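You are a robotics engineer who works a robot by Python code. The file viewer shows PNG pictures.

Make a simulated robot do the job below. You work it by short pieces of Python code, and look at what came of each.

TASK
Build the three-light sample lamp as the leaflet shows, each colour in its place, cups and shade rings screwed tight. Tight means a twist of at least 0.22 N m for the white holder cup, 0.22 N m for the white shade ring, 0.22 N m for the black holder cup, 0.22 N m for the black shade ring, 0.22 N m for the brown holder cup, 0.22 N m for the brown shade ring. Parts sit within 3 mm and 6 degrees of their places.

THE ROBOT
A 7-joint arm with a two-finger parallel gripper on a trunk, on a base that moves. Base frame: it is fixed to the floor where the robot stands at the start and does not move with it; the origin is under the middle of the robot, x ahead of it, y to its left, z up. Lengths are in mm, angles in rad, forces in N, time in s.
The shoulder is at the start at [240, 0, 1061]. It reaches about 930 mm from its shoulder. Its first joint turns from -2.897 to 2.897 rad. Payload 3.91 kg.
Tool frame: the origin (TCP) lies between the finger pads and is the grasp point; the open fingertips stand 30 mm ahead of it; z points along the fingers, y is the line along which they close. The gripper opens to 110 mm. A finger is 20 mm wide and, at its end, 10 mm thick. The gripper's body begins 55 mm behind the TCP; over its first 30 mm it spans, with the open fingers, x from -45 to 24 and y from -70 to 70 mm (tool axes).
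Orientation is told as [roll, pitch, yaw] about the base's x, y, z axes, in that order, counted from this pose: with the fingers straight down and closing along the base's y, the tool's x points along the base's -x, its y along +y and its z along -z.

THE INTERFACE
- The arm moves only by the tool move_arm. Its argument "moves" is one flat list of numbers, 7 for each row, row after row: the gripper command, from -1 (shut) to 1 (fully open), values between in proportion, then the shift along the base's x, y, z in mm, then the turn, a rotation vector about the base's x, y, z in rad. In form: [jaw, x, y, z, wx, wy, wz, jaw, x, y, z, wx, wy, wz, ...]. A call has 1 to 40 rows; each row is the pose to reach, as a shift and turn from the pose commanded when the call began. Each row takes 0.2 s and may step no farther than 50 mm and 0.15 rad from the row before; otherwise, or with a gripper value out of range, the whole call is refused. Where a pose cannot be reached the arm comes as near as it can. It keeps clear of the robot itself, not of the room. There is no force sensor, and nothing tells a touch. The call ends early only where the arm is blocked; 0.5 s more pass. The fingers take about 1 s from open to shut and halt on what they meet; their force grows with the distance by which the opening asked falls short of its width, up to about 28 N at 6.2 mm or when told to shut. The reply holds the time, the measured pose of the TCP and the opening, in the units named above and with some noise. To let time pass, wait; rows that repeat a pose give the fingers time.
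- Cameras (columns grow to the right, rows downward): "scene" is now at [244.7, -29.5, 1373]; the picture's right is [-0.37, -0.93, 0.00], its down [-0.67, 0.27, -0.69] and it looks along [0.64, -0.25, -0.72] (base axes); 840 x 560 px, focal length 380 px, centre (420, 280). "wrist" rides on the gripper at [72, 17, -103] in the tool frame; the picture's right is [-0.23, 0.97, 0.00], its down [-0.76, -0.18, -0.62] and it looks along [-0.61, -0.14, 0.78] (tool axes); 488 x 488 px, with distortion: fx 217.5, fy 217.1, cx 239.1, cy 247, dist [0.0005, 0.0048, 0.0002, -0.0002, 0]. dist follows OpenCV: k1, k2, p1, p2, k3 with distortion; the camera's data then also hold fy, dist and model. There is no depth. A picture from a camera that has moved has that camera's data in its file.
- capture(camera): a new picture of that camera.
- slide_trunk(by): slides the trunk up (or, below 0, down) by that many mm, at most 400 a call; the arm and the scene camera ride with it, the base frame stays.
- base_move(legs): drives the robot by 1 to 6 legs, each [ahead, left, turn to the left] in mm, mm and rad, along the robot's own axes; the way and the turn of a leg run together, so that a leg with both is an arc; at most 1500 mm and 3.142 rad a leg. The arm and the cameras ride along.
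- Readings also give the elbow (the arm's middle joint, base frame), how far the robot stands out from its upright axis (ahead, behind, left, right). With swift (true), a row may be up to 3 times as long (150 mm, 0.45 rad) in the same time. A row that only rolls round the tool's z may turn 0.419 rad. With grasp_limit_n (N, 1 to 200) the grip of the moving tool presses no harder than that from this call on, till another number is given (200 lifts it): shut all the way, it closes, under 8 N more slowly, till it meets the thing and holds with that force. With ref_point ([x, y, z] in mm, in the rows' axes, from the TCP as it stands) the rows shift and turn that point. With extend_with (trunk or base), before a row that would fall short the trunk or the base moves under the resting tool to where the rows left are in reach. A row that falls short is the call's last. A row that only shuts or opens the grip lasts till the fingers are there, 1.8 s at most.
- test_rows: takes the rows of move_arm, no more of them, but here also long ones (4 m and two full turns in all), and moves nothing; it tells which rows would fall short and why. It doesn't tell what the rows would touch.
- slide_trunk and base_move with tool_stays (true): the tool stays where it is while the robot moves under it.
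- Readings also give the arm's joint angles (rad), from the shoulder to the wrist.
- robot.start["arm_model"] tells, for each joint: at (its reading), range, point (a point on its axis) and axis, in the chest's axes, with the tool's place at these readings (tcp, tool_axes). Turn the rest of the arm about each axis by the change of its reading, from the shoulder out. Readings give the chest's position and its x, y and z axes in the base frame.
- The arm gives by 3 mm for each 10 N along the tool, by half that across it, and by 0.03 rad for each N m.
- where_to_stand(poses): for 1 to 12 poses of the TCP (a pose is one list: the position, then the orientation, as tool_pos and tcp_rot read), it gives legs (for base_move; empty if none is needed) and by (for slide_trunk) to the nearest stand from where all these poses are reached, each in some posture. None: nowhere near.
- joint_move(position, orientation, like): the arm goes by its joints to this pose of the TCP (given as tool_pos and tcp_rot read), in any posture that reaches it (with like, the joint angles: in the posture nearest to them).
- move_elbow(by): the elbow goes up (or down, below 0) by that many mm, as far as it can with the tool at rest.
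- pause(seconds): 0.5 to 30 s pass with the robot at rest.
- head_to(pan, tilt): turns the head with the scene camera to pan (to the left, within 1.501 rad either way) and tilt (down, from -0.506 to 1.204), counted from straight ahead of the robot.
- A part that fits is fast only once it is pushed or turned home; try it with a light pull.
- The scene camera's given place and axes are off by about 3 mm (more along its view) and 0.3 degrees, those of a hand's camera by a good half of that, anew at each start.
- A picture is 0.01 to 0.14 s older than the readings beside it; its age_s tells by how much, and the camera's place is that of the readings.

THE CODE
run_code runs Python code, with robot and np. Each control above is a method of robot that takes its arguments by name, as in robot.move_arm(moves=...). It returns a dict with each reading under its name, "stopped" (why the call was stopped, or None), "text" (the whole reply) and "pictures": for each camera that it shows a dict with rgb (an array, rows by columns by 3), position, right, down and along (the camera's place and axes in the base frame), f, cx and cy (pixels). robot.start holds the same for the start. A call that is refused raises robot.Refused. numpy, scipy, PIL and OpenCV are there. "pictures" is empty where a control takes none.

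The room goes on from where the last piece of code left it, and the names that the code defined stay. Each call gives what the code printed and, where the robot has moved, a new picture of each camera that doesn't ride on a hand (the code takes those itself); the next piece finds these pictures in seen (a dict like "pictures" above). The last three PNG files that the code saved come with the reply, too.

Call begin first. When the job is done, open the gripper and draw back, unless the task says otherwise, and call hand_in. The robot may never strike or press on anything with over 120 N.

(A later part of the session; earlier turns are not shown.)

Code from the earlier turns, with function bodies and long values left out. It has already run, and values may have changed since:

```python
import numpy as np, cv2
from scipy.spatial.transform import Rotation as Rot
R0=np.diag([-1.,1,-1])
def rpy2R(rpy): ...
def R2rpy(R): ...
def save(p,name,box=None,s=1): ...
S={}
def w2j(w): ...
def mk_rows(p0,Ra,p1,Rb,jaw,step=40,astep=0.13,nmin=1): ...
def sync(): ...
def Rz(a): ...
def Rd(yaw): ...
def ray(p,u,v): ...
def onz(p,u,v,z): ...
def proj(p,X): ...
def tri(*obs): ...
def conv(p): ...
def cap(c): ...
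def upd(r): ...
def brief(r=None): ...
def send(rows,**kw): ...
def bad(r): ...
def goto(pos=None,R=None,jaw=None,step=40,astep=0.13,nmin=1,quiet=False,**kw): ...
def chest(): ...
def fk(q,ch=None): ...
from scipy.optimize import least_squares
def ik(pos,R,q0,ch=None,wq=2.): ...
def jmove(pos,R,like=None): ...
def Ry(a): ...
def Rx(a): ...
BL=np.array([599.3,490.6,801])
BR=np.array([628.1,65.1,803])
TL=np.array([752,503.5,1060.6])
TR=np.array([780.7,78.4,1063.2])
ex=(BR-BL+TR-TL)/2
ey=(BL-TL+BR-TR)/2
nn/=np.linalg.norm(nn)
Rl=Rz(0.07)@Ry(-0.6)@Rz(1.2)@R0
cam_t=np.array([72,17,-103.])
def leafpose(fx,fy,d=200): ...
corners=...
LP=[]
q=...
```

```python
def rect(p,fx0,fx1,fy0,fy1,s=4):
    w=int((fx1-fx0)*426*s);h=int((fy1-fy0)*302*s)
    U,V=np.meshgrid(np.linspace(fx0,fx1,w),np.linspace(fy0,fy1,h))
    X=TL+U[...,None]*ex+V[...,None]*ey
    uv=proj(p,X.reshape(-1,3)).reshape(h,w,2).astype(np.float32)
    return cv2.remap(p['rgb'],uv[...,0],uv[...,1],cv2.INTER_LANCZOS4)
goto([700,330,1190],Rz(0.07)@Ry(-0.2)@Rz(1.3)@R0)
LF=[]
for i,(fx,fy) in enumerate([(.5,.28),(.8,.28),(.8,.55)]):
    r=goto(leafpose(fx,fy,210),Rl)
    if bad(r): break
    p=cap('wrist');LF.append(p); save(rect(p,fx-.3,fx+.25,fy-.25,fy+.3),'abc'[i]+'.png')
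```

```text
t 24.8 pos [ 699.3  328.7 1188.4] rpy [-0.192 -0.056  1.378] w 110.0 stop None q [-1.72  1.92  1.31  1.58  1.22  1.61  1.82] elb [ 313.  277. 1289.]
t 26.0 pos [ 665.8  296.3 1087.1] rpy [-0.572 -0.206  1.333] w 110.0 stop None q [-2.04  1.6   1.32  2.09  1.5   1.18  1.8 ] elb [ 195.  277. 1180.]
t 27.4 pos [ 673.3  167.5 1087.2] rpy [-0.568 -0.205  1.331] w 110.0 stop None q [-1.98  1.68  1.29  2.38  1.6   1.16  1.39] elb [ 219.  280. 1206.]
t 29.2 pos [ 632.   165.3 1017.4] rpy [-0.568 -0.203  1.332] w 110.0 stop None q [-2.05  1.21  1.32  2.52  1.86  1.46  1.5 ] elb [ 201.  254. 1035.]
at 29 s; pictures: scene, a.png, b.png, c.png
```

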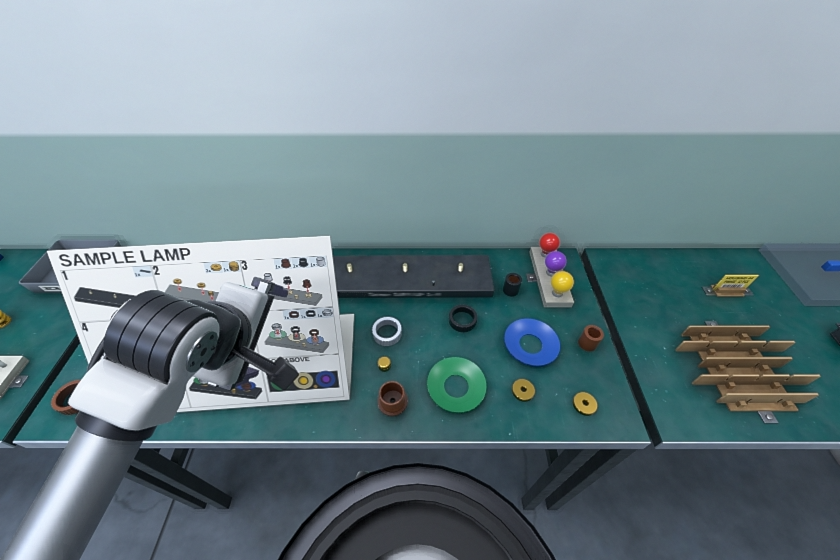

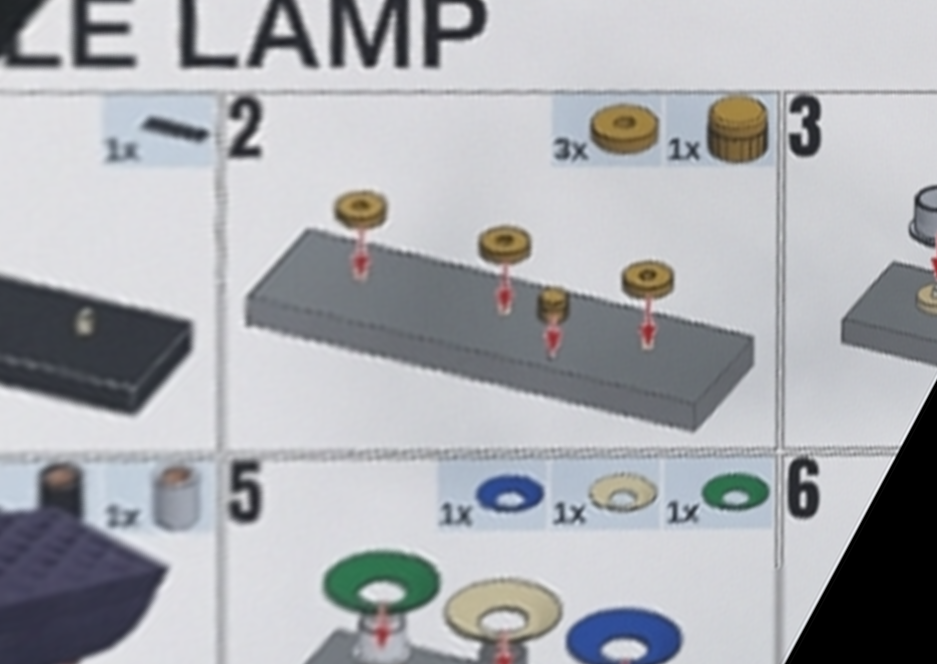

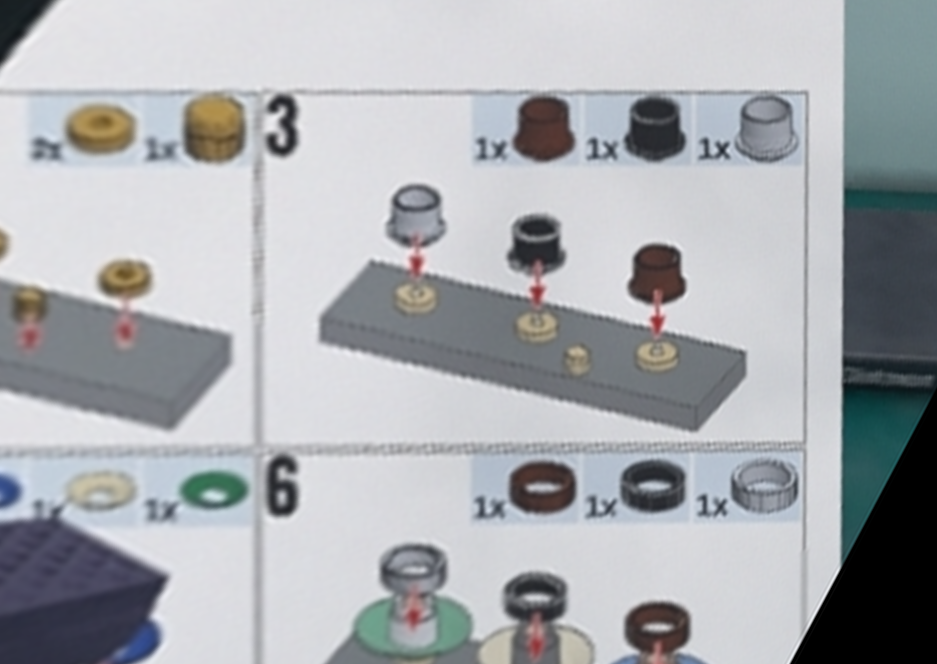

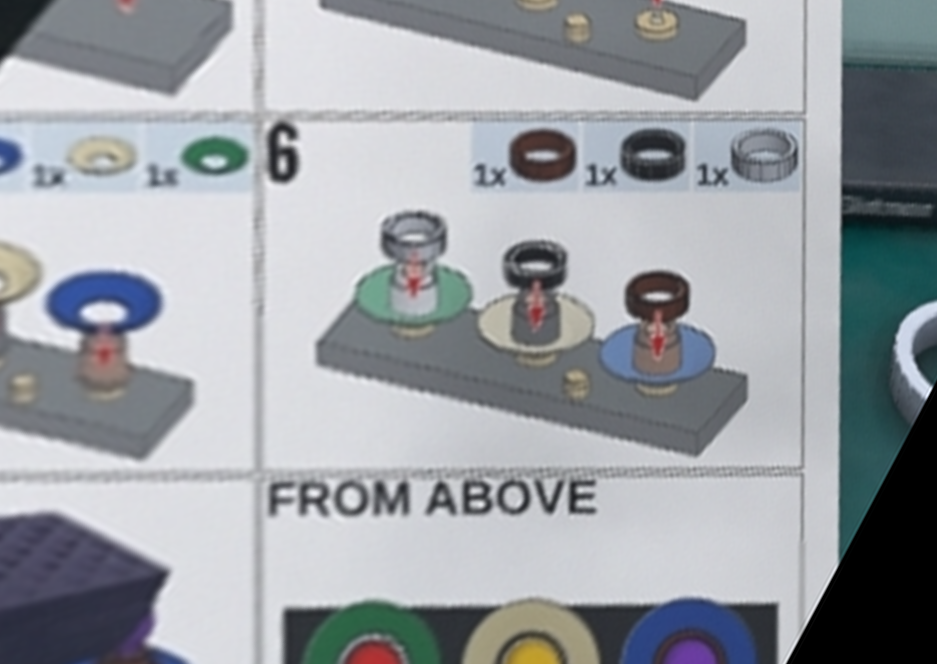

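```python
for i,(fx,fy) in enumerate([(.5,.76),(.2,.76),(.2,.5)]):
    r=goto(leafpose(fx,fy,210),Rl)
    if bad(r): break
    p=cap('wrist');LF.append(p); save(rect(p,fx-.22,fx+.33,fy-.3,fy+.25),'abc'[i]+'.png')
```

```text
t 31.5 pos [592.5 290.1 961.5] rpy [-0.57  -0.201  1.329] w 110.0 stop None q [-2.    0.59  0.96  2.25  2.12  1.88  2.2 ] elb [268. 149. 870.]
t 32.9 pos [584.8 417.3 961.3] rpy [-0.569 -0.203  1.331] w 110.0 stop None q [-1.96  0.82  0.9   1.84  2.    1.72  2.4 ] elb [251. 207. 925.]
t 33.8 pos [ 622.5  421.6 1029.6] rpy [-0.566 -0.202  1.33 ] w 110.0 stop None q [-1.83  0.98  0.84  1.78  1.93  1.74  2.27] elb [274. 249. 978.]
at 34 s; pictures: scene, a.png, b.png, c.png
```

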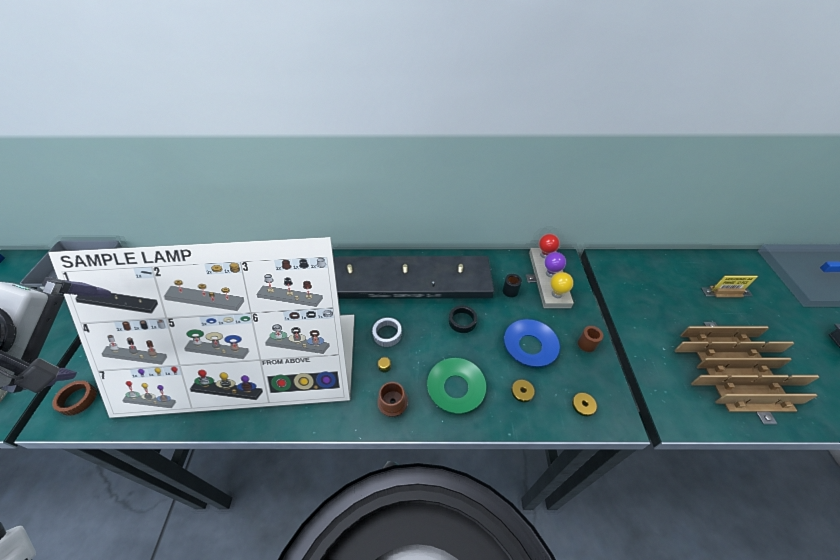

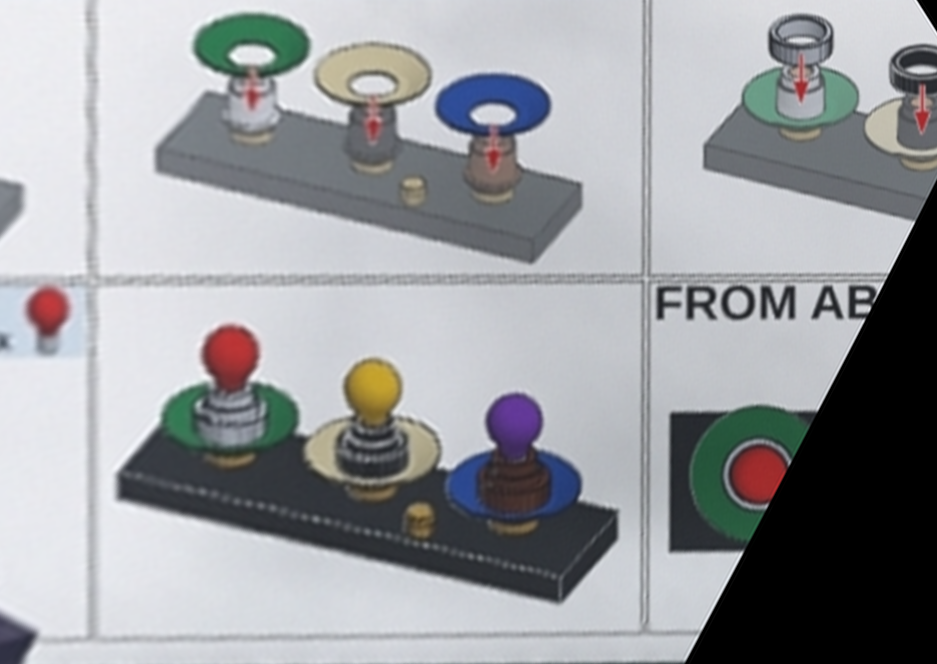

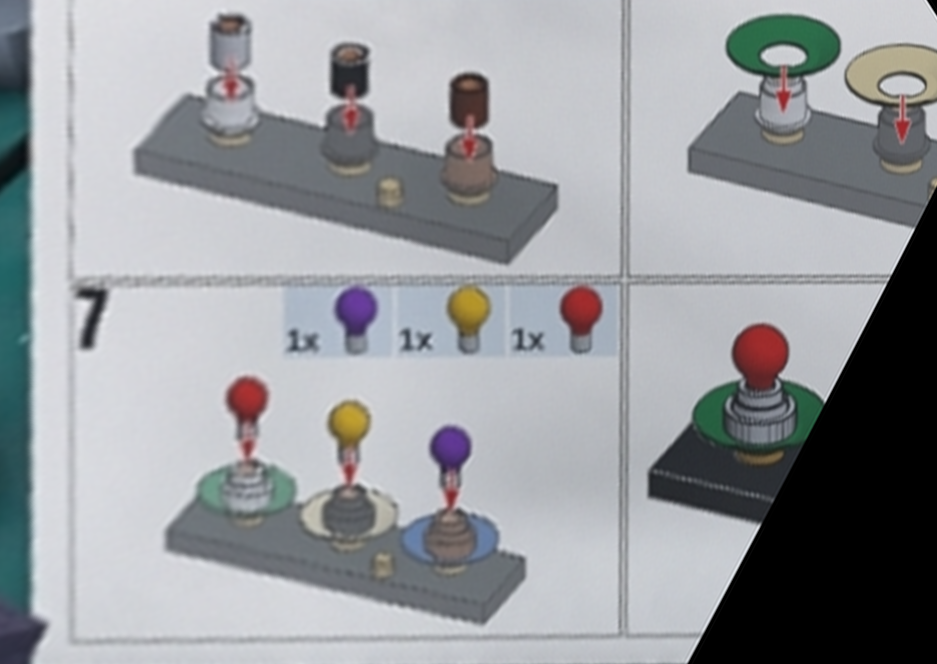

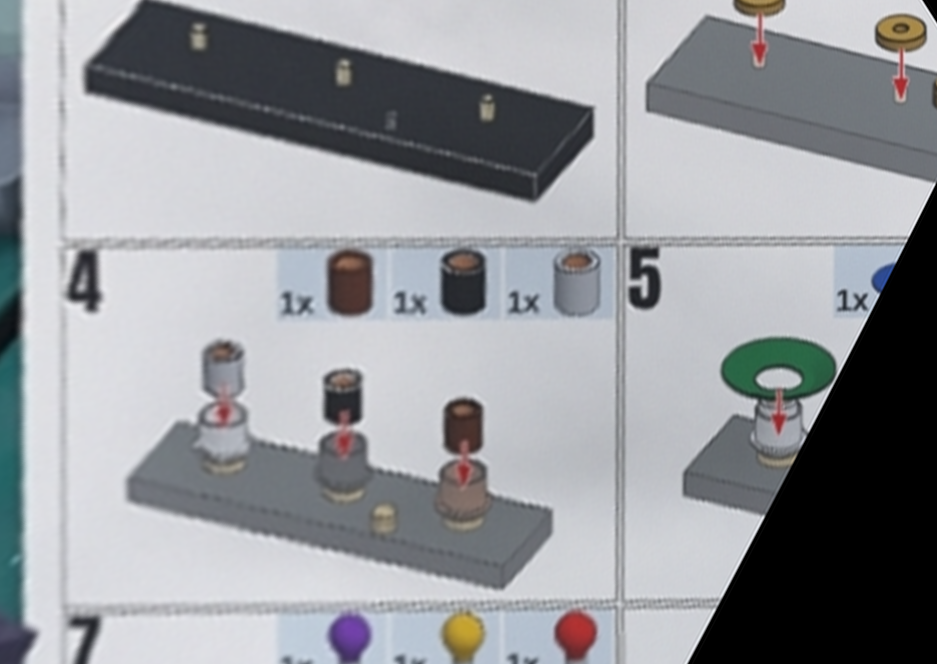

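```python
goto([590,380,1130],Rz(0.07)@Ry(-0.3)@Rz(1.2)@R0)
def elb(by):
    r=upd(robot.move_elbow(by=by)); brief(); return r
elb(250)
goto([620,100,1150],Rd(0.9))
goto([720,-80,1100],Rd(0.3))
elb(150)
```

```text
t 35.1 pos [ 590.   379.7 1130.8] rpy [-0.279 -0.104  1.289] w 110.0 stop None q [-1.96  1.52  1.08  1.78  1.48  1.76  2.03] elb [ 224.  283. 1153.]
t 36.0 pos [ 590.2  379.9 1131.1] rpy [-0.279 -0.106  1.288] w 110.0 stop None q [-2.03  1.69  1.24  1.78  1.34  1.57  2.06] elb [ 205.  273. 1214.]
t 38.1 pos [ 619.1   99.1 1148.1] rpy [ 0.003 -0.001  0.898] w 110.0 stop None q [-1.74  1.94  1.14  2.22  1.02  1.66  1.66] elb [ 305.  268. 1302.]
t 39.9 pos [ 719.1  -80.7 1099.5] rpy [ 0.003 -0.002  0.298] w 110.0 stop None q [-1.08  1.91  1.34  2.11  1.16  1.59  1.77] elb [ 522.  216. 1283.]
t 40.8 pos [ 718.2  -80.2 1099.9] rpy [ 0.003 -0.003  0.298] w 110.0 stop None q [-1.12  2.16  1.46  2.11  1.01  1.36  1.88] elb [ 490.  191. 1362.]
at 41 s; pictures: scene
```

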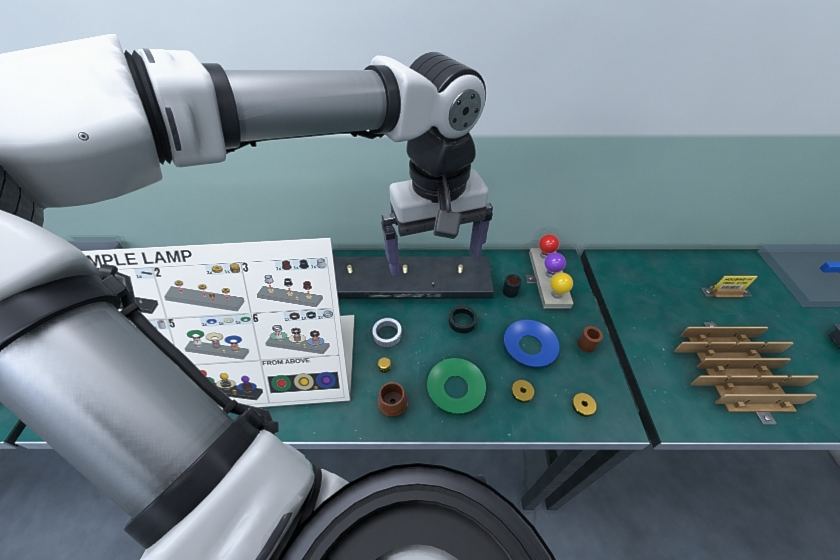

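```python
gu,gv=np.meshgrid(np.linspace(0,1,44),np.linspace(0,1,31))
LEAF=(TL+gu[...,None]*ex+gv[...,None]*ey).reshape(-1,3)
def segd(P,a,b):
    d=b-a;t=np.clip((P-a)@d/(d@d),0,1);return np.linalg.norm(P-a-t[:,None]*d,axis=1).min()
def clear(q,ch=None):
    p,R,pts=fk(q,ch)
    cam=p+R@np.array([80,19,-105.])
    return dict(upper=segd(LEAF,pts[1],pts[3])-65,fore=min(segd(LEAF,pts[4],pts[5])-48,segd(LEAF,pts[3],pts[4])-70),wrist=segd(LEAF,pts[5],p-R[:,2]*90)-60,cam=segd(LEAF,cam,cam+1e-3)-35,body=segd(LEAF,p-R[:,2]*70-R[:,1]*55-R[:,0]*10,p-R[:,2]*70+R[:,1]*55-R[:,0]*10)-40)
def cl(q,ch=None): return {k:int(v) for k,v in clear(q,ch).items()}
qr=np.array([1.0,2.0,-1.7,1.7,-1.2,1.3,0.])
for P,yaw in [((450,-600,1100),-1.0),((930,101,850),0),((930,-28,850),0),((930,-156,850),0),((622,-353,825),0),((624,-11,825),0),((857,223,840),3.14)]:
    q,e=ik(np.array(P,float),Rd(yaw),qr); print(P,q,round(e,1),fk(q)[2][3].round(),cl(q))
```

```text
(450, -600, 1100) [ 2.139  1.846 -1.48   1.516 -1.3    1.673 -2.739] 0.1 [ 174. -371. 1259.] {'upper': 391, 'fore': 694, 'wrist': 700, 'cam': 673, 'body': 677}
(930, 101, 850) [ 0.325  1.584 -1.88   1.225 -1.45   1.285 -2.261] 0.1 [ 682. -144. 1152.] {'upper': 193, 'fore': 55, 'wrist': 90, 'cam': 81, 'body': 169}
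(930, -28, 850) [ 0.582  1.606 -1.895  1.334 -1.456  1.265 -2.414] 0.1 [ 649. -231. 1160.] {'upper': 283, 'fore': 130, 'wrist': 123, 'cam': 107, 'body': 175}
(930, -156, 850) [ 0.778  1.604 -1.898  1.3   -1.447  1.266 -2.644] 0.1 [ 610. -290. 1159.] {'upper': 334, 'fore': 228, 'wrist': 217, 'cam': 206, 'body': 234}
(622, -353, 825) [ 1.646  1.852 -2.135  2.056 -1.564  0.948 -2.815] 0.1 [ 334. -413. 1240.] {'upper': 391, 'fore': 394, 'wrist': 366, 'cam': 389, 'body': 328}
(624, -11, 825) [ 0.827  1.875 -2.171  2.407 -1.818  0.948 -1.576] 0.0 [ 588. -298. 1247.] {'upper': 366, 'fore': 97, 'wrist': 40, 'cam': 114, 'body': 8}
(857, 223, 840) [ 0.123  1.644 -1.976  1.336 -1.395  1.197  1.165] 0.0 [ 691.  -73. 1171.] {'upper': 141, 'fore': -5, 'wrist': 27, 'cam': 166, 'body': 99}
at 41 s; pictures: none, as the robot has not moved
```

```python
goto([620,-400,1120],Rd(-0.4))
goto([400,-690,1080],Rd(-1.4))
q,e=ik(S['cp'],S['cR'],np.array([2.0,1.7,-1.5,1.1,-1.3,1.7,-2.2]));print(q,e,fk(q)[2][3])
for t in np.linspace(0,1,7):
    p_,R_,pts=fk(S['q']*(1-t)+q*t);print(p_.round(),pts[3].round(),pts[5].round())
```

```text
t 43.1 pos [ 618.7 -400.3 1119.6] rpy [ 0.004  0.004 -0.401] w 110.0 stop None q [-0.14  1.91  1.37  1.9   1.18  1.65  1.74] elb [ 668.  -47. 1283.]
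t 45.6 pos [ 398.4 -690.5 1079.5] rpy [ 0.006 -0.002 -1.397] w 110.0 stop None q [0.89 1.8  1.57 1.13 1.37 1.68 2.51] elb [ 525. -354. 1241.]
[ 2.038  1.773 -1.518  1.131 -1.409  1.704 -2.632] 0.00799134514919145 [ 203.073 -391.286 1231.592]
[ 399. -691. 1080.] [ 524. -355. 1240.] [ 397. -690. 1285.]
[ 159. -607. 1300.] [ 467. -381. 1255.] [ 298. -637. 1447.]
[ 148. -424. 1533.] [ 415. -395. 1266.] [ 299. -559. 1567.]
[ 352. -314. 1634.] [ 366. -403. 1269.] [ 371. -517. 1613.]
[ 576. -380. 1537.] [ 318. -406. 1264.] [ 453. -541. 1571.]
[ 608. -560. 1305.] [ 264. -404. 1250.] [ 477. -617. 1452.]
[ 400. -690. 1080.] [ 203. -391. 1232.] [ 400. -690. 1285.]
at 46 s; pictures: scene
```

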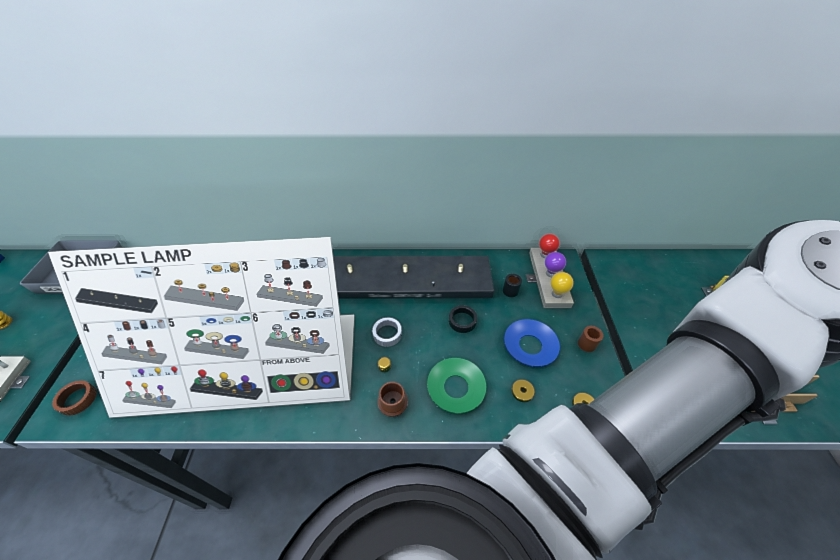

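```python
try:
    r=jmove([400,-690,1080],Rd(-1.4),like=q); print(r['text'])
except robot.Refused as e: print('refused',e)
```

```text
refused it found no way there; nothing moved
at 46 s; pictures: scene
```

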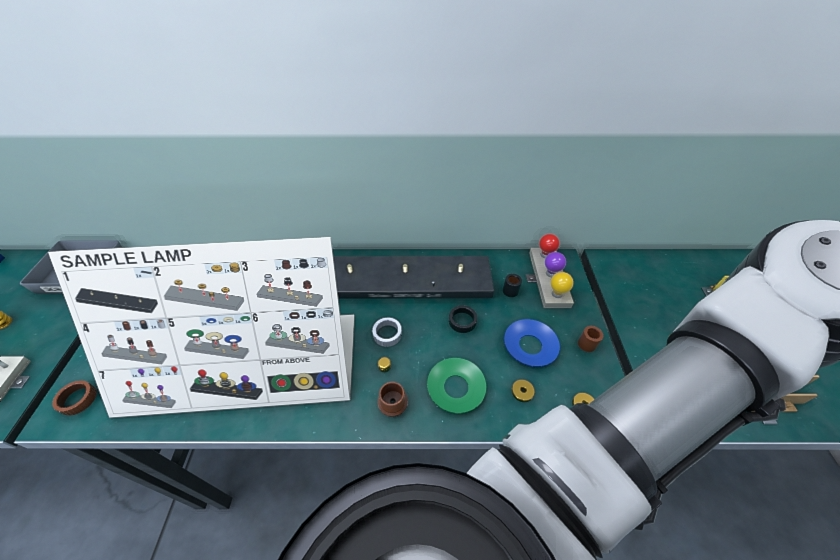

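```python
qa=S['q'].copy()
qb,e=ik(S['cp'],S['cR'],np.array([2.04,1.77,-1.52,1.13,1.73,-1.70,0.51]));print(qb,e)
WP=[]
for t in np.linspace(0,1,7)[1:]:
    q=qa*(1-t)+qb*t; q[1]-=0.65*np.sin(np.pi*t)
    p_,R_,pts=fk(q);print(q,p_.round(),pts[3].round(),pts[5].round());WP.append((p_,R_,q))
```

```text
[ 2.038  1.773 -1.518  1.131  1.733 -1.704  0.51 ] 7.92670750816968e-05
[1.079 1.473 1.052 1.131 1.43  1.114 2.177] [ 181. -780. 1162.] [ 473. -393. 1140.] [ 330. -696. 1275.]
[1.271 1.23  0.538 1.131 1.491 0.55  1.843] [ 202. -838. 1312.] [ 416. -400. 1066.] [ 342. -699. 1255.]
[ 1.462  1.138  0.024  1.131  1.551 -0.013  1.51 ] [ 406. -854. 1375.] [ 366. -401. 1038.] [ 391. -698. 1243.]
[ 1.654  1.22  -0.49   1.131  1.612 -0.577  1.177] [ 605. -798. 1314.] [ 318. -410. 1063.] [ 441. -689. 1257.]
[ 1.846  1.453 -1.004  1.131  1.672 -1.14   0.843] [ 622. -735. 1166.] [ 261. -415. 1134.] [ 458. -682. 1278.]
[ 2.038  1.773 -1.518  1.131  1.733 -1.704  0.51 ] [ 400. -690. 1080.] [ 203. -391. 1232.] [ 400. -690. 1285.]
at 46 s; pictures: none, as the robot has not moved
```

```python
for p_,R_,q in WP:
    try:
        r=jmove(p_,R_,like=q)
        if bad(r) or np.abs(S['q']-q).max()>0.5: print('off plan');break
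    except robot.Refused as e: print('refused',e);break
```

```text
t 47.2 pos [ 181.4 -780.1 1161.8] rpy [-0.987 -0.073 -1.098] w 110.0 stop None q [1.03 1.57 1.23 1.13 1.24 1.01 2.21] elb [ 486. -387. 1171.]
t 49.8 pos [ 202.5 -837.8 1313.2] rpy [-1.891  0.497 -0.95 ] w 110.0 stop None q [ 1.    1.91  1.84  1.13  1.83 -0.47  0.34] elb [ 485. -366. 1270.]
off plan
at 50 s; pictures: scene
```

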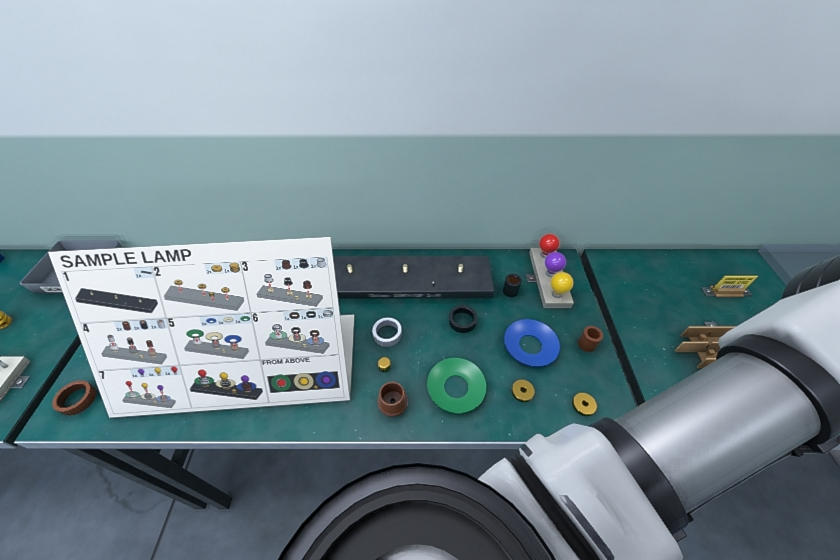

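```python
for p_,R_,q in WP[2:]:
    try:
        r=jmove(p_,R_,like=q)
        print('  want',q.round(2))
        if bad(r): break
    except robot.Refused as e: print('refused',e);break
```

```text
refused it found no way there; nothing moved
at 50 s; pictures: scene
```

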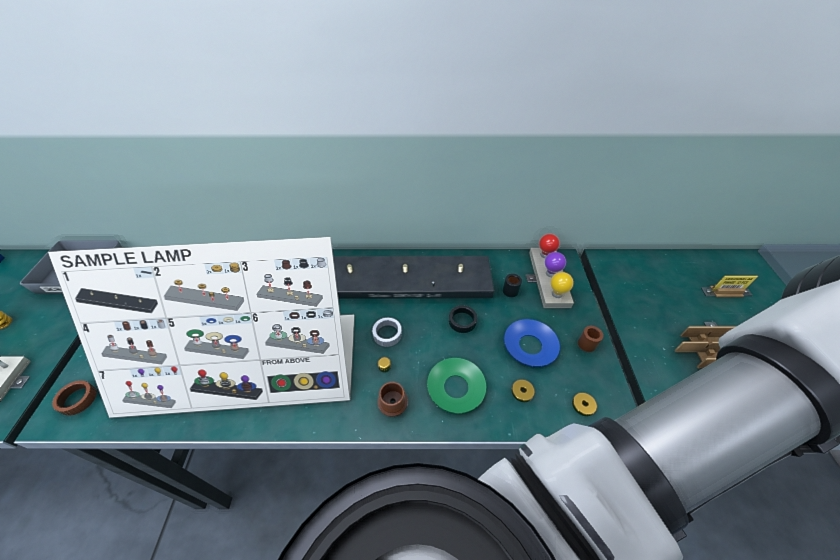

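```python
for k in (5,4,3):
    p_,R_,q=WP[k]
    try:
        r=jmove(p_,R_,like=q); print(k,'  want',q.round(2)); break
    except robot.Refused as e: print(k,'refused',e)
```

```text
t 55.7 pos [ 399.7 -690.5 1079.8] rpy [ 0.003 -0.003 -1.4  ] w 110.0 stop None q [ 2.03  1.74 -1.45  1.13  1.67 -1.74  0.52] elb [ 204. -396. 1217.]
5   want [ 2.04  1.77 -1.52  1.13  1.73 -1.7   0.51]
at 56 s; pictures: scene
```

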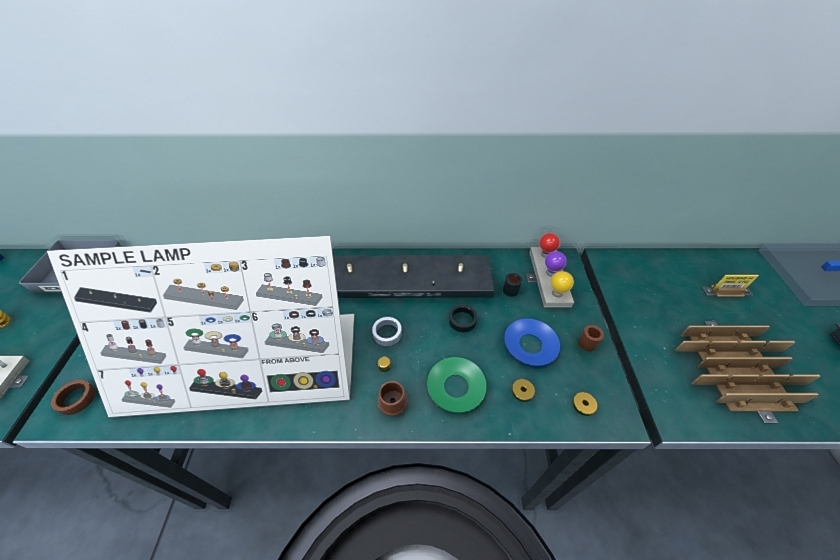

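```python
REF=cap('scene')
goto([650,-400,1060],Rd(-0.5))
goto([860,-100,980],Rd(0))
W=[cap('wrist')]; save(W[-1],'a.png',(0,0,488,300),2.5)
print(cl(S['q']))
```

```text
t 58.6 pos [ 651.5 -399.7 1059.9] rpy [-0.008  0.003 -0.497] w 110.0 stop None q [ 1.76  1.68 -1.37  1.89  1.74 -1.73  0.65] elb [ 295. -418. 1204.]
t 61.1 pos [ 859.1 -100.8  980.9] rpy [-0.005  0.001  0.001] w 110.0 stop None q [ 0.91  1.63 -1.55  1.68  1.63 -1.59  0.77] elb [ 578. -322. 1178.]
{'upper': 363, 'fore': 181, 'wrist': 134, 'cam': 126, 'body': 111}
at 61 s; pictures: scene, a.png
```

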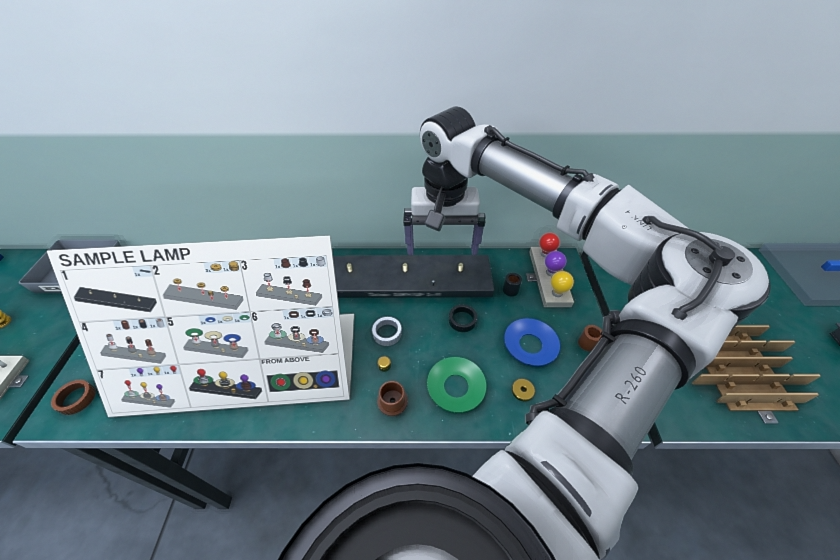

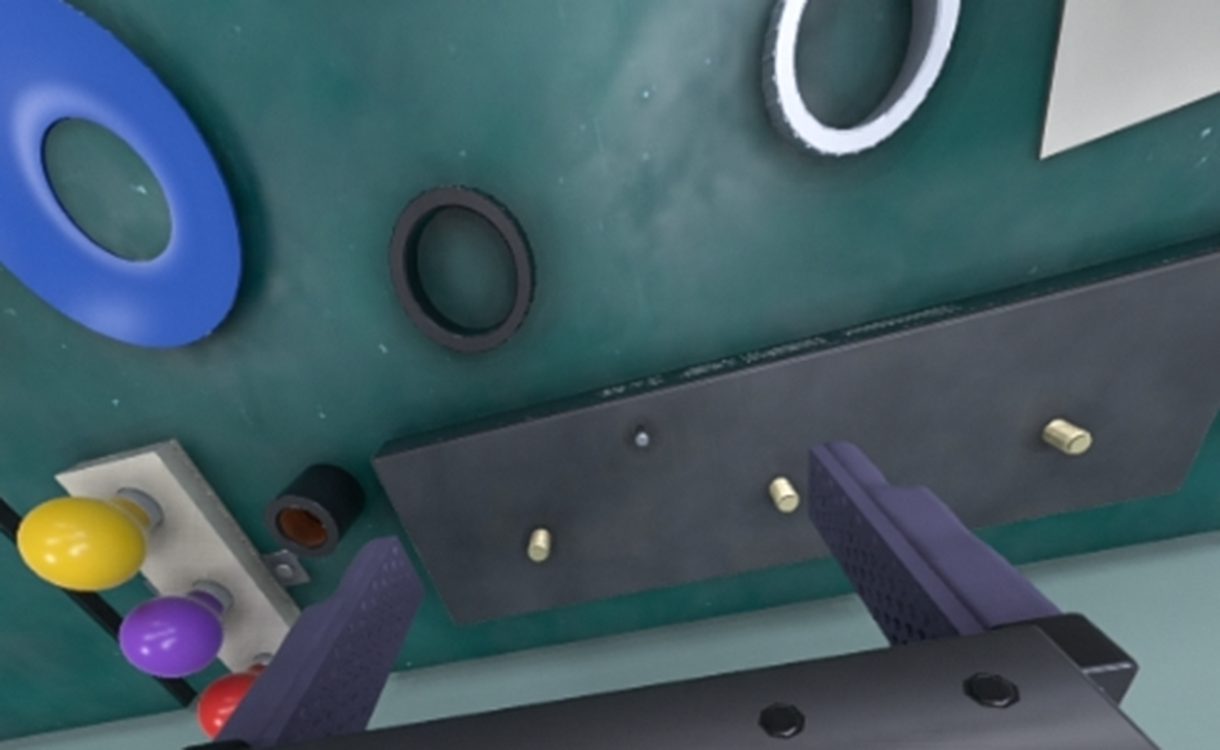

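```python
rs=[robot.capture(camera='wrist') for i in range(8)]
print(rs[0].keys())
for r in rs:
    p=r['pictures']['wrist'];print(p['position'],p['along'],p['right'],p['age_s'])
print(np.std([r['pictures']['wrist']['rgb'].astype(float) for r in rs],axis=0).mean())
for i in range(5):
    r=upd(robot.pause(seconds=0.5));brief(); print(cap('wrist')['position'])
```

```text
dict_keys(['stopped', 'text', 'taken', 'pictures'])
[ 699.2 -371.8 1084.3] [ 0.508 -0.359 -0.783] [ 0.573  0.819 -0.004] 0.039
[ 699.2 -371.8 1084.3] [ 0.508 -0.359 -0.783] [ 0.573  0.819 -0.004] 0.039
[ 699.2 -371.8 1084.3] [ 0.508 -0.359 -0.783] [ 0.573  0.819 -0.004] 0.039
[ 699.2 -371.8 1084.3] [ 0.508 -0.359 -0.783] [ 0.573  0.819 -0.004] 0.039
[ 699.2 -371.8 1084.3] [ 0.508 -0.359 -0.783] [ 0.573  0.819 -0.004] 0.039
[ 699.2 -371.8 1084.3] [ 0.508 -0.359 -0.783] [ 0.573  0.819 -0.004] 0.039
[ 699.2 -371.8 1084.3] [ 0.508 -0.359 -0.783] [ 0.573  0.819 -0.004] 0.039
[ 699.2 -371.8 1084.3] [ 0.508 -0.359 -0.783] [ 0.573  0.819 -0.004] 0.039
4.054609992007322
t 61.6 pos [ 859.3 -100.5  980.9] rpy [-0.003  0.001  0.001] w 110.0 stop None q [ 0.92  1.63 -1.55  1.68  1.63 -1.59  0.77] elb [ 576. -323. 1176.]
[ 787.627  -82.164 1084.1  ]
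t 62.2 pos [ 859.3 -100.5  980.8] rpy [-0.003  0.001  0.001] w 110.0 stop None q [ 0.92  1.63 -1.55  1.68  1.63 -1.59  0.77] elb [ 576. -323. 1176.]
[ 787.627  -82.164 1084.   ]
t 62.7 pos [ 859.4 -100.6  980.8] rpy [-0.003  0.001  0.001] w 110.0 stop None q [ 0.92  1.63 -1.55  1.68  1.63 -1.59  0.77] elb [ 576. -323. 1176.]
[ 787.627  -82.164 1084.   ]
t 63.2 pos [ 859.4 -100.6  980.8] rpy [-0.003  0.001  0.001] w 110.0 stop None q [ 0.92  1.63 -1.55  1.68  1.63 -1.59  0.77] elb [ 576. -323. 1176.]
[ 787.664  -82.256 1084.   ]
t 63.7 pos [ 859.4 -100.6  980.8] rpy [-0.003  0.001  0.001] w 110.0 stop None q [ 0.92  1.63 -1.55  1.68  1.63 -1.59  0.77] elb [ 576. -323. 1176.]
[ 787.572  -82.294 1084.   ]
at 64 s; pictures: scene
```

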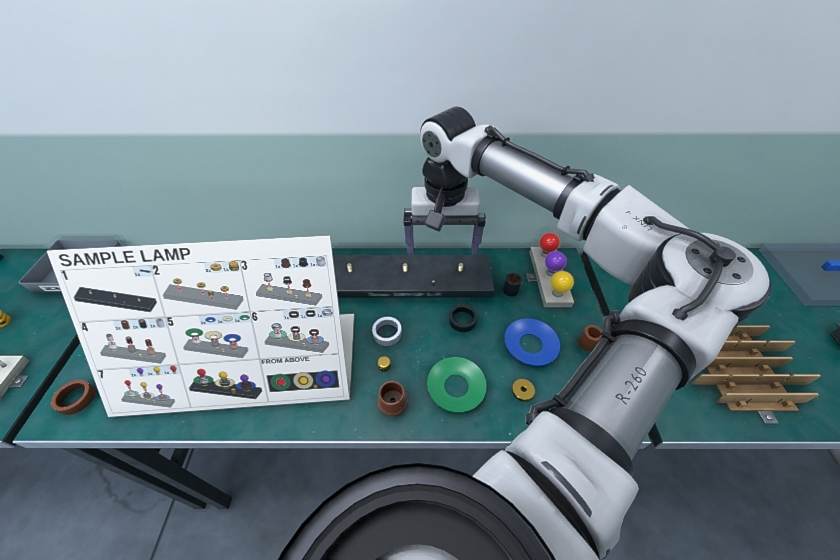

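```python
def look(n=4,settle=True):
    if settle: upd(robot.pause(seconds=0.5))
    ps=[cap('wrist') for i in range(n)]
    p=dict(ps[-1]); p['rgb']=np.mean([x['rgb'].astype(np.float32) for x in ps],0).round().astype(np.uint8)
    p['tp']=S['pos'].copy();p['tR']=S['R'].copy();p['w']=S['w']
    p['raw']=(p['position'].copy(),np.stack([p['right'],p['down'],p['along']],1))
    return fixcam(p)
HE=np.zeros(6)
def fixcam(p,he=None):
    he=HE if he is None else he
    o,C=p['raw']; U,_,Vt=np.linalg.svd(C);C=U@Vt
    q=dict(p); q['position']=o+C@he[:3]; C2=C@Rot.from_rotvec(he[3:]).as_matrix()
    q['right'],q['down'],q['along']=C2.T
    return q
def top(p,c,z,half=60,s=6):
    # robot's view: up = +a, left = +l
    n=int(2*half*s); g=(np.arange(n)+.5)/s-half
    L,A=np.meshgrid(c[1]-g,c[0]-g)
    X=np.stack([A,L,np.full_like(A,z)],-1).reshape(-1,3)
    uv=proj(p,X).reshape(n,n,2).astype(np.float32)
    return cv2.remap(p['rgb'],uv[...,0],uv[...,1],cv2.INTER_CUBIC)
CAL=[]
for P,yaw in [((830,-110,930),0),((830,-110,930),0.8),((800,-110,930),1.6),((780,-110,930),2.4),((780,-130,900),2.4),((800,-110,900),1.2),((830,-110,900),0),((830,-130,900),-0.8),((800,-130,900),-1.5),((800,-130,980),-1.5)]:
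    r=goto(P,Rd(yaw),astep=0.14)
    if bad(r):break
    CAL.append(look())
ims=[top(p,(800,-110),803,130,1.5) for p in CAL]
save(np.vstack([np.hstack(ims[:5]),np.hstack(ims[5:10])]),'a.png')
```

```text
t 64.5 pos [ 830.4 -110.3  929.8] rpy [-0.003 -0.001  0.001] w 110.0 stop None q [ 1.    1.54 -1.62  1.8   1.53 -1.53  0.8 ] elb [ 554. -343. 1152.]
t 66.7 pos [ 830.1 -110.   928.1] rpy [ 0.002 -0.001  0.802] w 110.0 stop None q [ 1.    1.53 -1.63  1.79  1.52 -1.52 -0.  ] elb [ 550. -345. 1156.]
t 69.0 pos [ 800.  -110.5  932.6] rpy [-0.001  0.002  1.598] w 110.0 stop None q [ 1.06  1.55 -1.64  1.91  1.52 -1.52 -0.75] elb [ 539. -356. 1161.]
t 71.2 pos [ 780.9 -110.5  932.1] rpy [0.    0.    2.398] w 110.0 stop None q [ 1.1   1.56 -1.65  1.98  1.53 -1.5  -1.52] elb [ 523. -369. 1165.]
t 73.0 pos [ 779.  -131.2  899.6] rpy [0.    0.    2.401] w 110.0 stop None q [ 1.13  1.52 -1.71  1.96  1.47 -1.46 -1.56] elb [ 514. -372. 1147.]
t 75.7 pos [ 799.  -111.3  899.5] rpy [-0.001  0.     1.201] w 110.0 stop None q [ 1.06  1.47 -1.67  1.9   1.44 -1.51 -0.35] elb [ 535. -357. 1130.]
t 78.3 pos [ 830.9 -110.   899.9] rpy [0.001 0.003 0.001] w 110.0 stop None q [ 1.    1.42 -1.61  1.78  1.42 -1.56  0.78] elb [ 552. -339. 1114.]
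t 80.5 pos [ 828.8 -130.1  899.4] rpy [-0.002  0.004 -0.803] w 110.0 stop None q [ 1.03  1.39 -1.58  1.77  1.39 -1.6   1.54] elb [ 542. -346. 1101.]
t 82.5 pos [ 800.7 -129.3  899.1] rpy [ 0.001  0.    -1.502] w 110.0 stop None q [ 1.1   1.34 -1.57  1.89  1.35 -1.64  2.28] elb [ 518. -356. 1089.]
t 83.9 pos [ 800.9 -130.4  980. ] rpy [-0.001  0.001 -1.498] w 110.0 stop None q [ 1.08  1.44 -1.43  1.9   1.49 -1.74  2.3 ] elb [ 527. -360. 1127.]
at 84 s; pictures: scene, a.png
```

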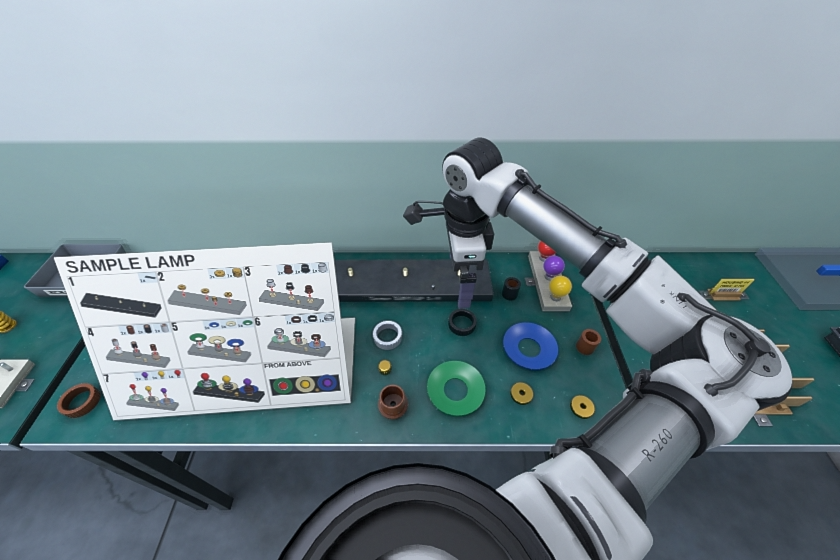

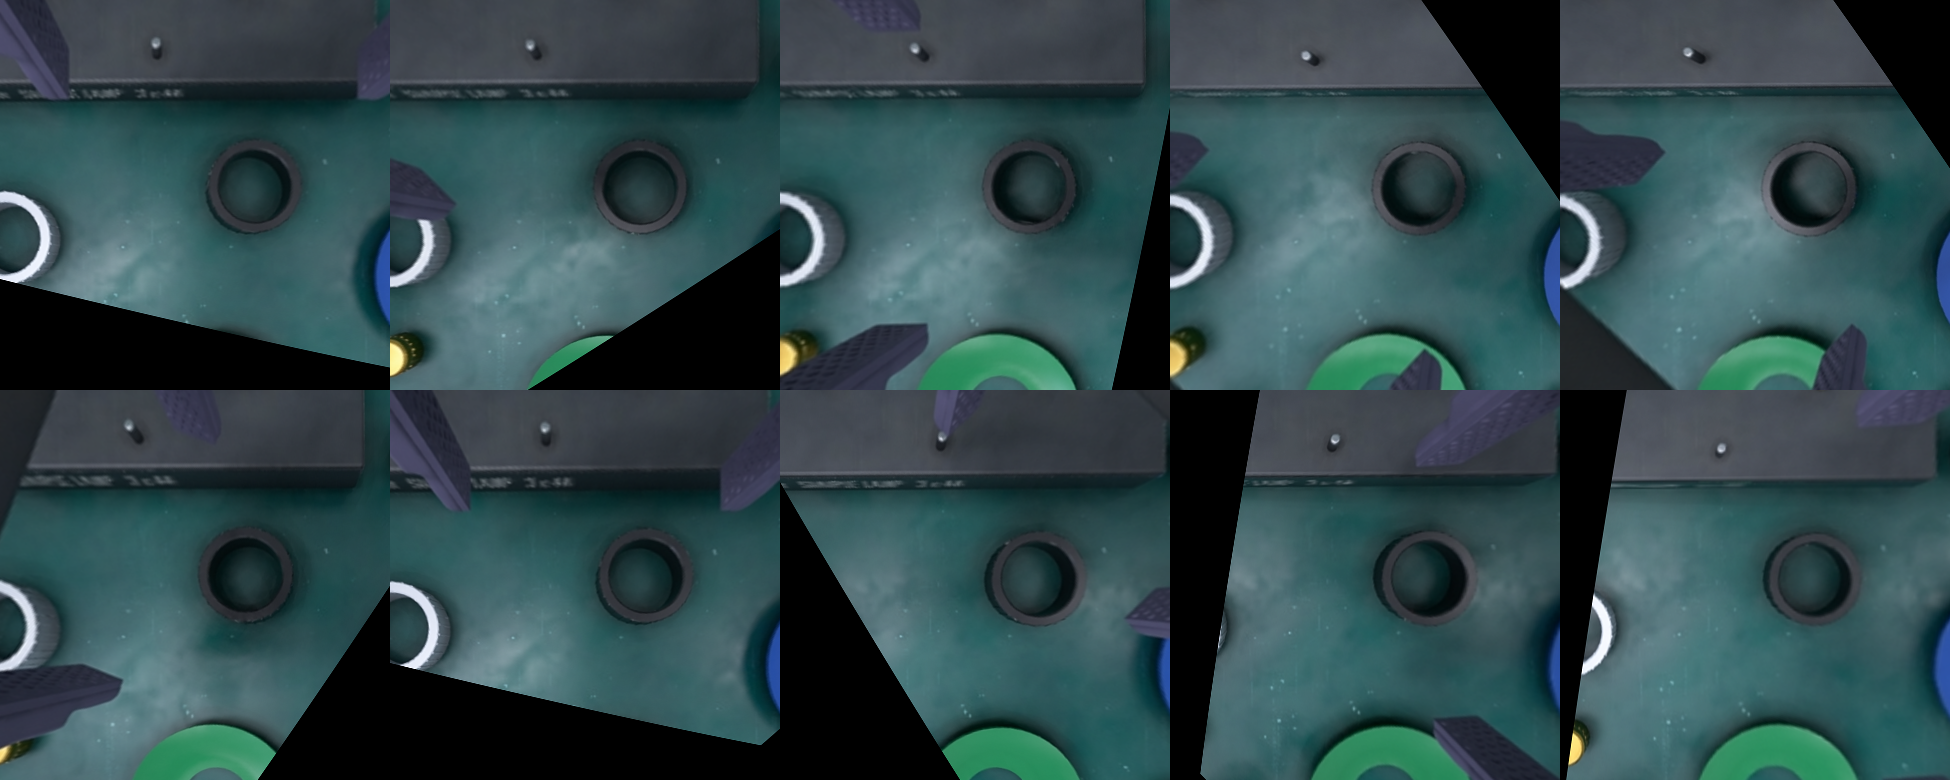

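```python
from scipy import ndimage as ndi
def specks(p):
    im=p['rgb'].astype(np.float32); g=im.mean(2)
    d=ndi.gaussian_filter(g,1.0)-ndi.gaussian_filter(g,3.0)
    sm=ndi.gaussian_filter(im,(1,1,0))
    green=(sm[...,1]>sm[...,0]+8)&(sm[...,1]>sm[...,2]-8)&(sm[...,1]<sm[...,2]+20)
    green=ndi.binary_erosion(green,iterations=7)
    mx=(d==ndi.maximum_filter(d,7))&(d>3.0)&green
    out=[]
    for v,u in zip(*np.nonzero(mx)):
        du=(d[v,u+1]-d[v,u-1])/(2*(2*d[v,u]-d[v,u+1]-d[v,u-1]));dv=(d[v+1,u]-d[v-1,u])/(2*(2*d[v,u]-d[v+1,u]-d[v-1,u]))
        out.append((u+du,v+dv,d[v,u]))
    return out
SP=[specks(p) for p in CAL];print([len(s) for s in SP])
def cluster(views,SP,z,tol):
    pts=[(i,u,v,s,onz(views[i],u,v,z)[:2]) for i in range(len(views)) for u,v,s in SP[i]]
    pts.sort(key=lambda x:-x[3]);used=set();tr=[]
    XY=np.array([x[4] for x in pts])
    for k,a in enumerate(pts):
        if k in used: continue
        dd=np.linalg.norm(XY-a[4],axis=1);m={}
        for j in np.argsort(dd):
            if dd[j]>tol:break
            if j not in used and pts[j][0] not in m: m[pts[j][0]]=j
        if len(m)>=4: used|=set(m.values()); tr.append([(pts[j][0],pts[j][1],pts[j][2]) for j in m.values()])
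    return tr
z0=803;he=np.zeros(6)
for tol in(4,2.5,1.8):
    views=[fixcam(p,he) for p in CAL]
    tr=cluster(views,SP,z0,tol)
    X0=np.array([np.mean([onz(views[i],u,v,z0)[:2] for i,u,v in t],0) for t in tr])
    ob=np.array([(k,i,u,v) for k,t in enumerate(tr) for i,u,v in t])
    def f(x):
        vs=[fixcam(p,x[:6]*np.r_[1,1,1,.001,.001,.001]) for p in CAL]; X=np.c_[x[9:].reshape(-1,2),np.full(len(tr),x[6])]
        res=[]
        for i in range(len(vs)):
            o=ob[ob[:,1]==i]; res.append((proj(vs[i],X[o[:,0].astype(int)])+x[7:9]-o[:,2:]).ravel())
        return np.r_[np.concatenate(res),x[:3]/2*0.4,x[3:6]/3*0.4,x[7:9]*1e3]
    s=least_squares(f,np.r_[he*np.r_[1,1,1,1e3,1e3,1e3],z0,0,0,X0.ravel()],loss='soft_l1',f_scale=0.5)
    he=s.x[:6]*np.r_[1,1,1,.001,.001,.001];z0=s.x[6]
    print(len(tr),len(ob),s.x[:9],'rms',np.sqrt(np.mean(s.fun[:-8]**2)),np.median(np.abs(s.fun[:-8])))
k=0
for i in range(len(CAL)):
    n=(ob[:,1]==i).sum(); rr=s.fun[k:k+2*n].reshape(-1,2);k+=2*n; print(i,n,np.median(rr,0),rr.std(0))
```

```text
[75, 86, 88, 116, 98, 92, 61, 88, 71, 110]
47 228 [  0.79    2.715   0.234  -1.027 -16.096  24.754 807.085  -0.      0.   ] rms 1.2495361841527721 0.3642528009716557
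41 227 [  0.305   2.738  -0.247  -3.699  -9.673  15.448 807.306  -0.     -0.   ] rms 0.7309009736592836 0.40900967966081936
37 210 [  0.301   2.406  -0.261  -4.346  -7.158  10.471 806.549  -0.     -0.   ] rms 0.6287131119335219 0.36007662369925697
0 22 [-0.014 -0.327] [0.431 0.548]
1 28 [-0.259 -0.191] [0.393 0.207]
2 22 [0.226 1.049] [0.236 0.48 ]
3 23 [0.087 0.203] [0.3   0.308]
4 1 [-1.417  2.96 ] [0. 0.]
5 19 [-0.845 -0.895] [0.554 0.323]
6 21 [0.372 0.357] [0.515 0.439]
7 22 [ 0.383 -0.115] [0.332 0.246]
8 25 [-0.433  0.258] [0.373 0.602]
9 27 [ 0.537 -0.085] [0.484 0.346]
at 84 s; pictures: none, as the robot has not moved
```

```python
def hp(im):
    g=im.astype(np.float32).mean(2); return ndi.gaussian_filter(g,1.5)-ndi.gaussian_filter(g,8)
def offs(views,z,c=(765,-85),half=28,s=4):
    ref=hp(top(views[2],c,z,half,s)); out=[]
    for p in views:
        im=hp(top(p,c,z,half+10,s)); m=cv2.matchTemplate(im,ref,cv2.TM_CCOEFF_NORMED); v,u=np.unravel_index(m.argmax(),m.shape)
        out.append([-(v/s-10),-(u/s-10),m.max()])
    return np.array(out)
for z in(803,806,809):
    print(z);print(offs([fixcam(p,np.zeros(6)) for p in CAL],z).T)
for p in CAL: print(p['tp'].round(1),R2rpy(p['tR']),p['tR'].T@(p['raw'][0]-p['tp']),p['tR'].T@p['raw'][1][:,2],p['age_s'])
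```

```text
803
[[-1.5   -1.75  -0.     2.     2.    -1.    -2.    -1.     1.25   0.5  ]
 [ 3.5    2.5   -0.     1.5   -1.     3.     3.5    5.     5.5    6.   ]
 [ 0.849  0.891  0.974  0.781  0.769  0.482  0.844  0.158  0.409  0.479]]
806
[[-1.75  -2.    -0.     2.5    2.5   -1.25  -2.25  -0.75   1.75   0.75 ]
 [ 4.75   2.75  -0.     1.5   -1.5    3.     4.5    6.25   7.25   7.5  ]
 [ 0.854  0.886  0.973  0.781  0.763  0.402  0.84   0.152  0.395  0.474]]
809
[[-2.25  -2.25  -0.     3.     3.25  -1.75  -2.5   -0.75   2.25   1.   ]
 [ 5.75   3.25  -0.     1.75  -1.75   3.     5.75   7.75   8.75   9.   ]
 [ 0.849  0.883  0.971  0.778  0.761  0.34   0.807  0.136  0.374  0.465]]
[ 831.  -110.4  930.3] [-0.003  0.001  0.001] [  72.994   17.118 -101.579] [-0.608 -0.143  0.781] 0.015
[ 829.9 -111.1  932.4] [ 0.002 -0.001  0.8  ] [  71.4     16.74  -103.438] [-0.607 -0.142  0.782] 0.013
[ 800.  -110.5  932.4] [-0.001  0.002  1.598] [  73.547   15.995 -102.469] [-0.609 -0.142  0.78 ] 0.044
[ 780.9 -110.6  932.1] [0.    0.001 2.401] [  72.693   16.687 -102.927] [-0.607 -0.143  0.782] 0.042
[ 779.1 -131.2  899.8] [0.    0.001 2.401] [  74.663   16.74  -103.725] [-0.608 -0.144  0.781] 0.027
[ 798.9 -111.3  899.4] [-0.003  0.003  1.204] [  69.526   15.884 -103.34 ] [-0.608 -0.14   0.781] 0.021
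[ 830.5 -109.9  900. ] [0.001 0.003 0.004] [  72.532   16.63  -102.066] [-0.607 -0.139  0.783] 0.035
[ 828.9 -130.2  899.3] [-0.002  0.004 -0.801] [  71.632   17.382 -104.249] [-0.608 -0.141  0.781] 0.033
[ 800.6 -129.6  899.2] [-0.001  0.001 -1.498] [  72.228   17.598 -104.145] [-0.606 -0.142  0.783] 0.031
[ 801.  -130.6  979.5] [-0.001  0.001 -1.498] [  74.1     16.889 -103.543] [-0.607 -0.14   0.783] 0.029
at 84 s; pictures: none, as the robot has not moved
```

```python
CT=np.mean([p['tR'].T@(p['raw'][0]-p['tp']) for p in CAL],0)
CR=Rot.from_matrix([p['tR'].T@p['raw'][1] for p in CAL]).mean().as_matrix();print(CT,CR)
MODE=['tool']
def fixcam(p,he=None):
    he=HE if he is None else he
    if MODE[0]=='tool': o=p['tp']+p['tR']@CT;C=p['tR']@CR
    else:
        o,C=p['raw']; U,_,Vt=np.linalg.svd(C);C=U@Vt
    q=dict(p); q['position']=o+C@he[:3]; C2=C@Rot.from_rotvec(he[3:]).as_matrix()
    q['right'],q['down'],q['along']=C2.T
    return q
def bundle(CAL,SP,z0=804,he=np.zeros(6),tols=(4,2.5,1.8)):
  for tol in tols:
    views=[fixcam(p,he) for p in CAL]
    tr=cluster(views,SP,z0,tol)
    X0=np.array([np.mean([onz(views[i],u,v,z0)[:2] for i,u,v in t],0) for t in tr])
    ob=np.array([(k,i,u,v) for k,t in enumerate(tr) for i,u,v in t])
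    def f(x):
        vs=[fixcam(p,x[:6]*np.r_[1,1,1,.001,.001,.001]) for p in CAL]; X=np.c_[x[7:].reshape(-1,2),np.full(len(tr),x[6])]
        res=[]
        for i in range(len(vs)):
            o=ob[ob[:,1]==i]; res.append((proj(vs[i],X[o[:,0].astype(int)])-o[:,2:]).ravel())
        return np.r_[np.concatenate(res),x[:3]/2*0.4,x[3:6]/3*0.4]
    s=least_squares(f,np.r_[he*np.r_[1,1,1,1e3,1e3,1e3],z0,X0.ravel()],loss='soft_l1',f_scale=0.5)
    he=s.x[:6]*np.r_[1,1,1,.001,.001,.001];z0=s.x[6]
    print(len(tr),len(ob),s.x[:7],'rms',np.sqrt(np.mean(s.fun[:-6]**2)),np.median(np.abs(s.fun[:-6])))
  k=0
  for i in range(len(CAL)):
    n=(ob[:,1]==i).sum(); rr=s.fun[k:k+2*n].reshape(-1,2);k+=2*n; print(i,n,np.median(rr,0),rr.std(0))
  return he,z0
he,z0=bundle(CAL,SP)
```

```text
[  72.531   16.766 -103.148] [[-0.227 -0.761 -0.607]
 [ 0.974 -0.177 -0.141]
 [-0.    -0.624  0.782]]
47 228 [  0.564   3.569   0.438   7.328  -6.063   5.975 803.016] rms 1.3536527027128635 0.566853032754139
41 231 [  0.974   5.02    0.477  12.143  -9.129   7.936 801.01 ] rms 0.7582352282600568 0.37674171996921757
35 211 [  0.588   4.709   0.239  11.419  -6.615   5.96  799.91 ] rms 0.6308468281342259 0.3383141559080656
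0 16 [-0.251 -0.83 ] [0.182 0.766]
1 26 [-0.454  0.066] [0.626 0.456]
2 22 [ 0.266 -0.242] [0.482 0.31 ]
3 24 [0.797 0.103] [0.348 0.222]
4 22 [-0.483  0.073] [0.309 0.447]
5 21 [0.137 0.555] [0.253 0.222]
6 16 [ 0.034 -0.871] [0.346 0.608]
7 15 [0.677 0.826] [0.652 0.515]
8 23 [-0.002  0.042] [0.389 0.215]
9 26 [-0.006 -0.392] [0.473 0.354]
at 84 s; pictures: none, as the robot has not moved
```

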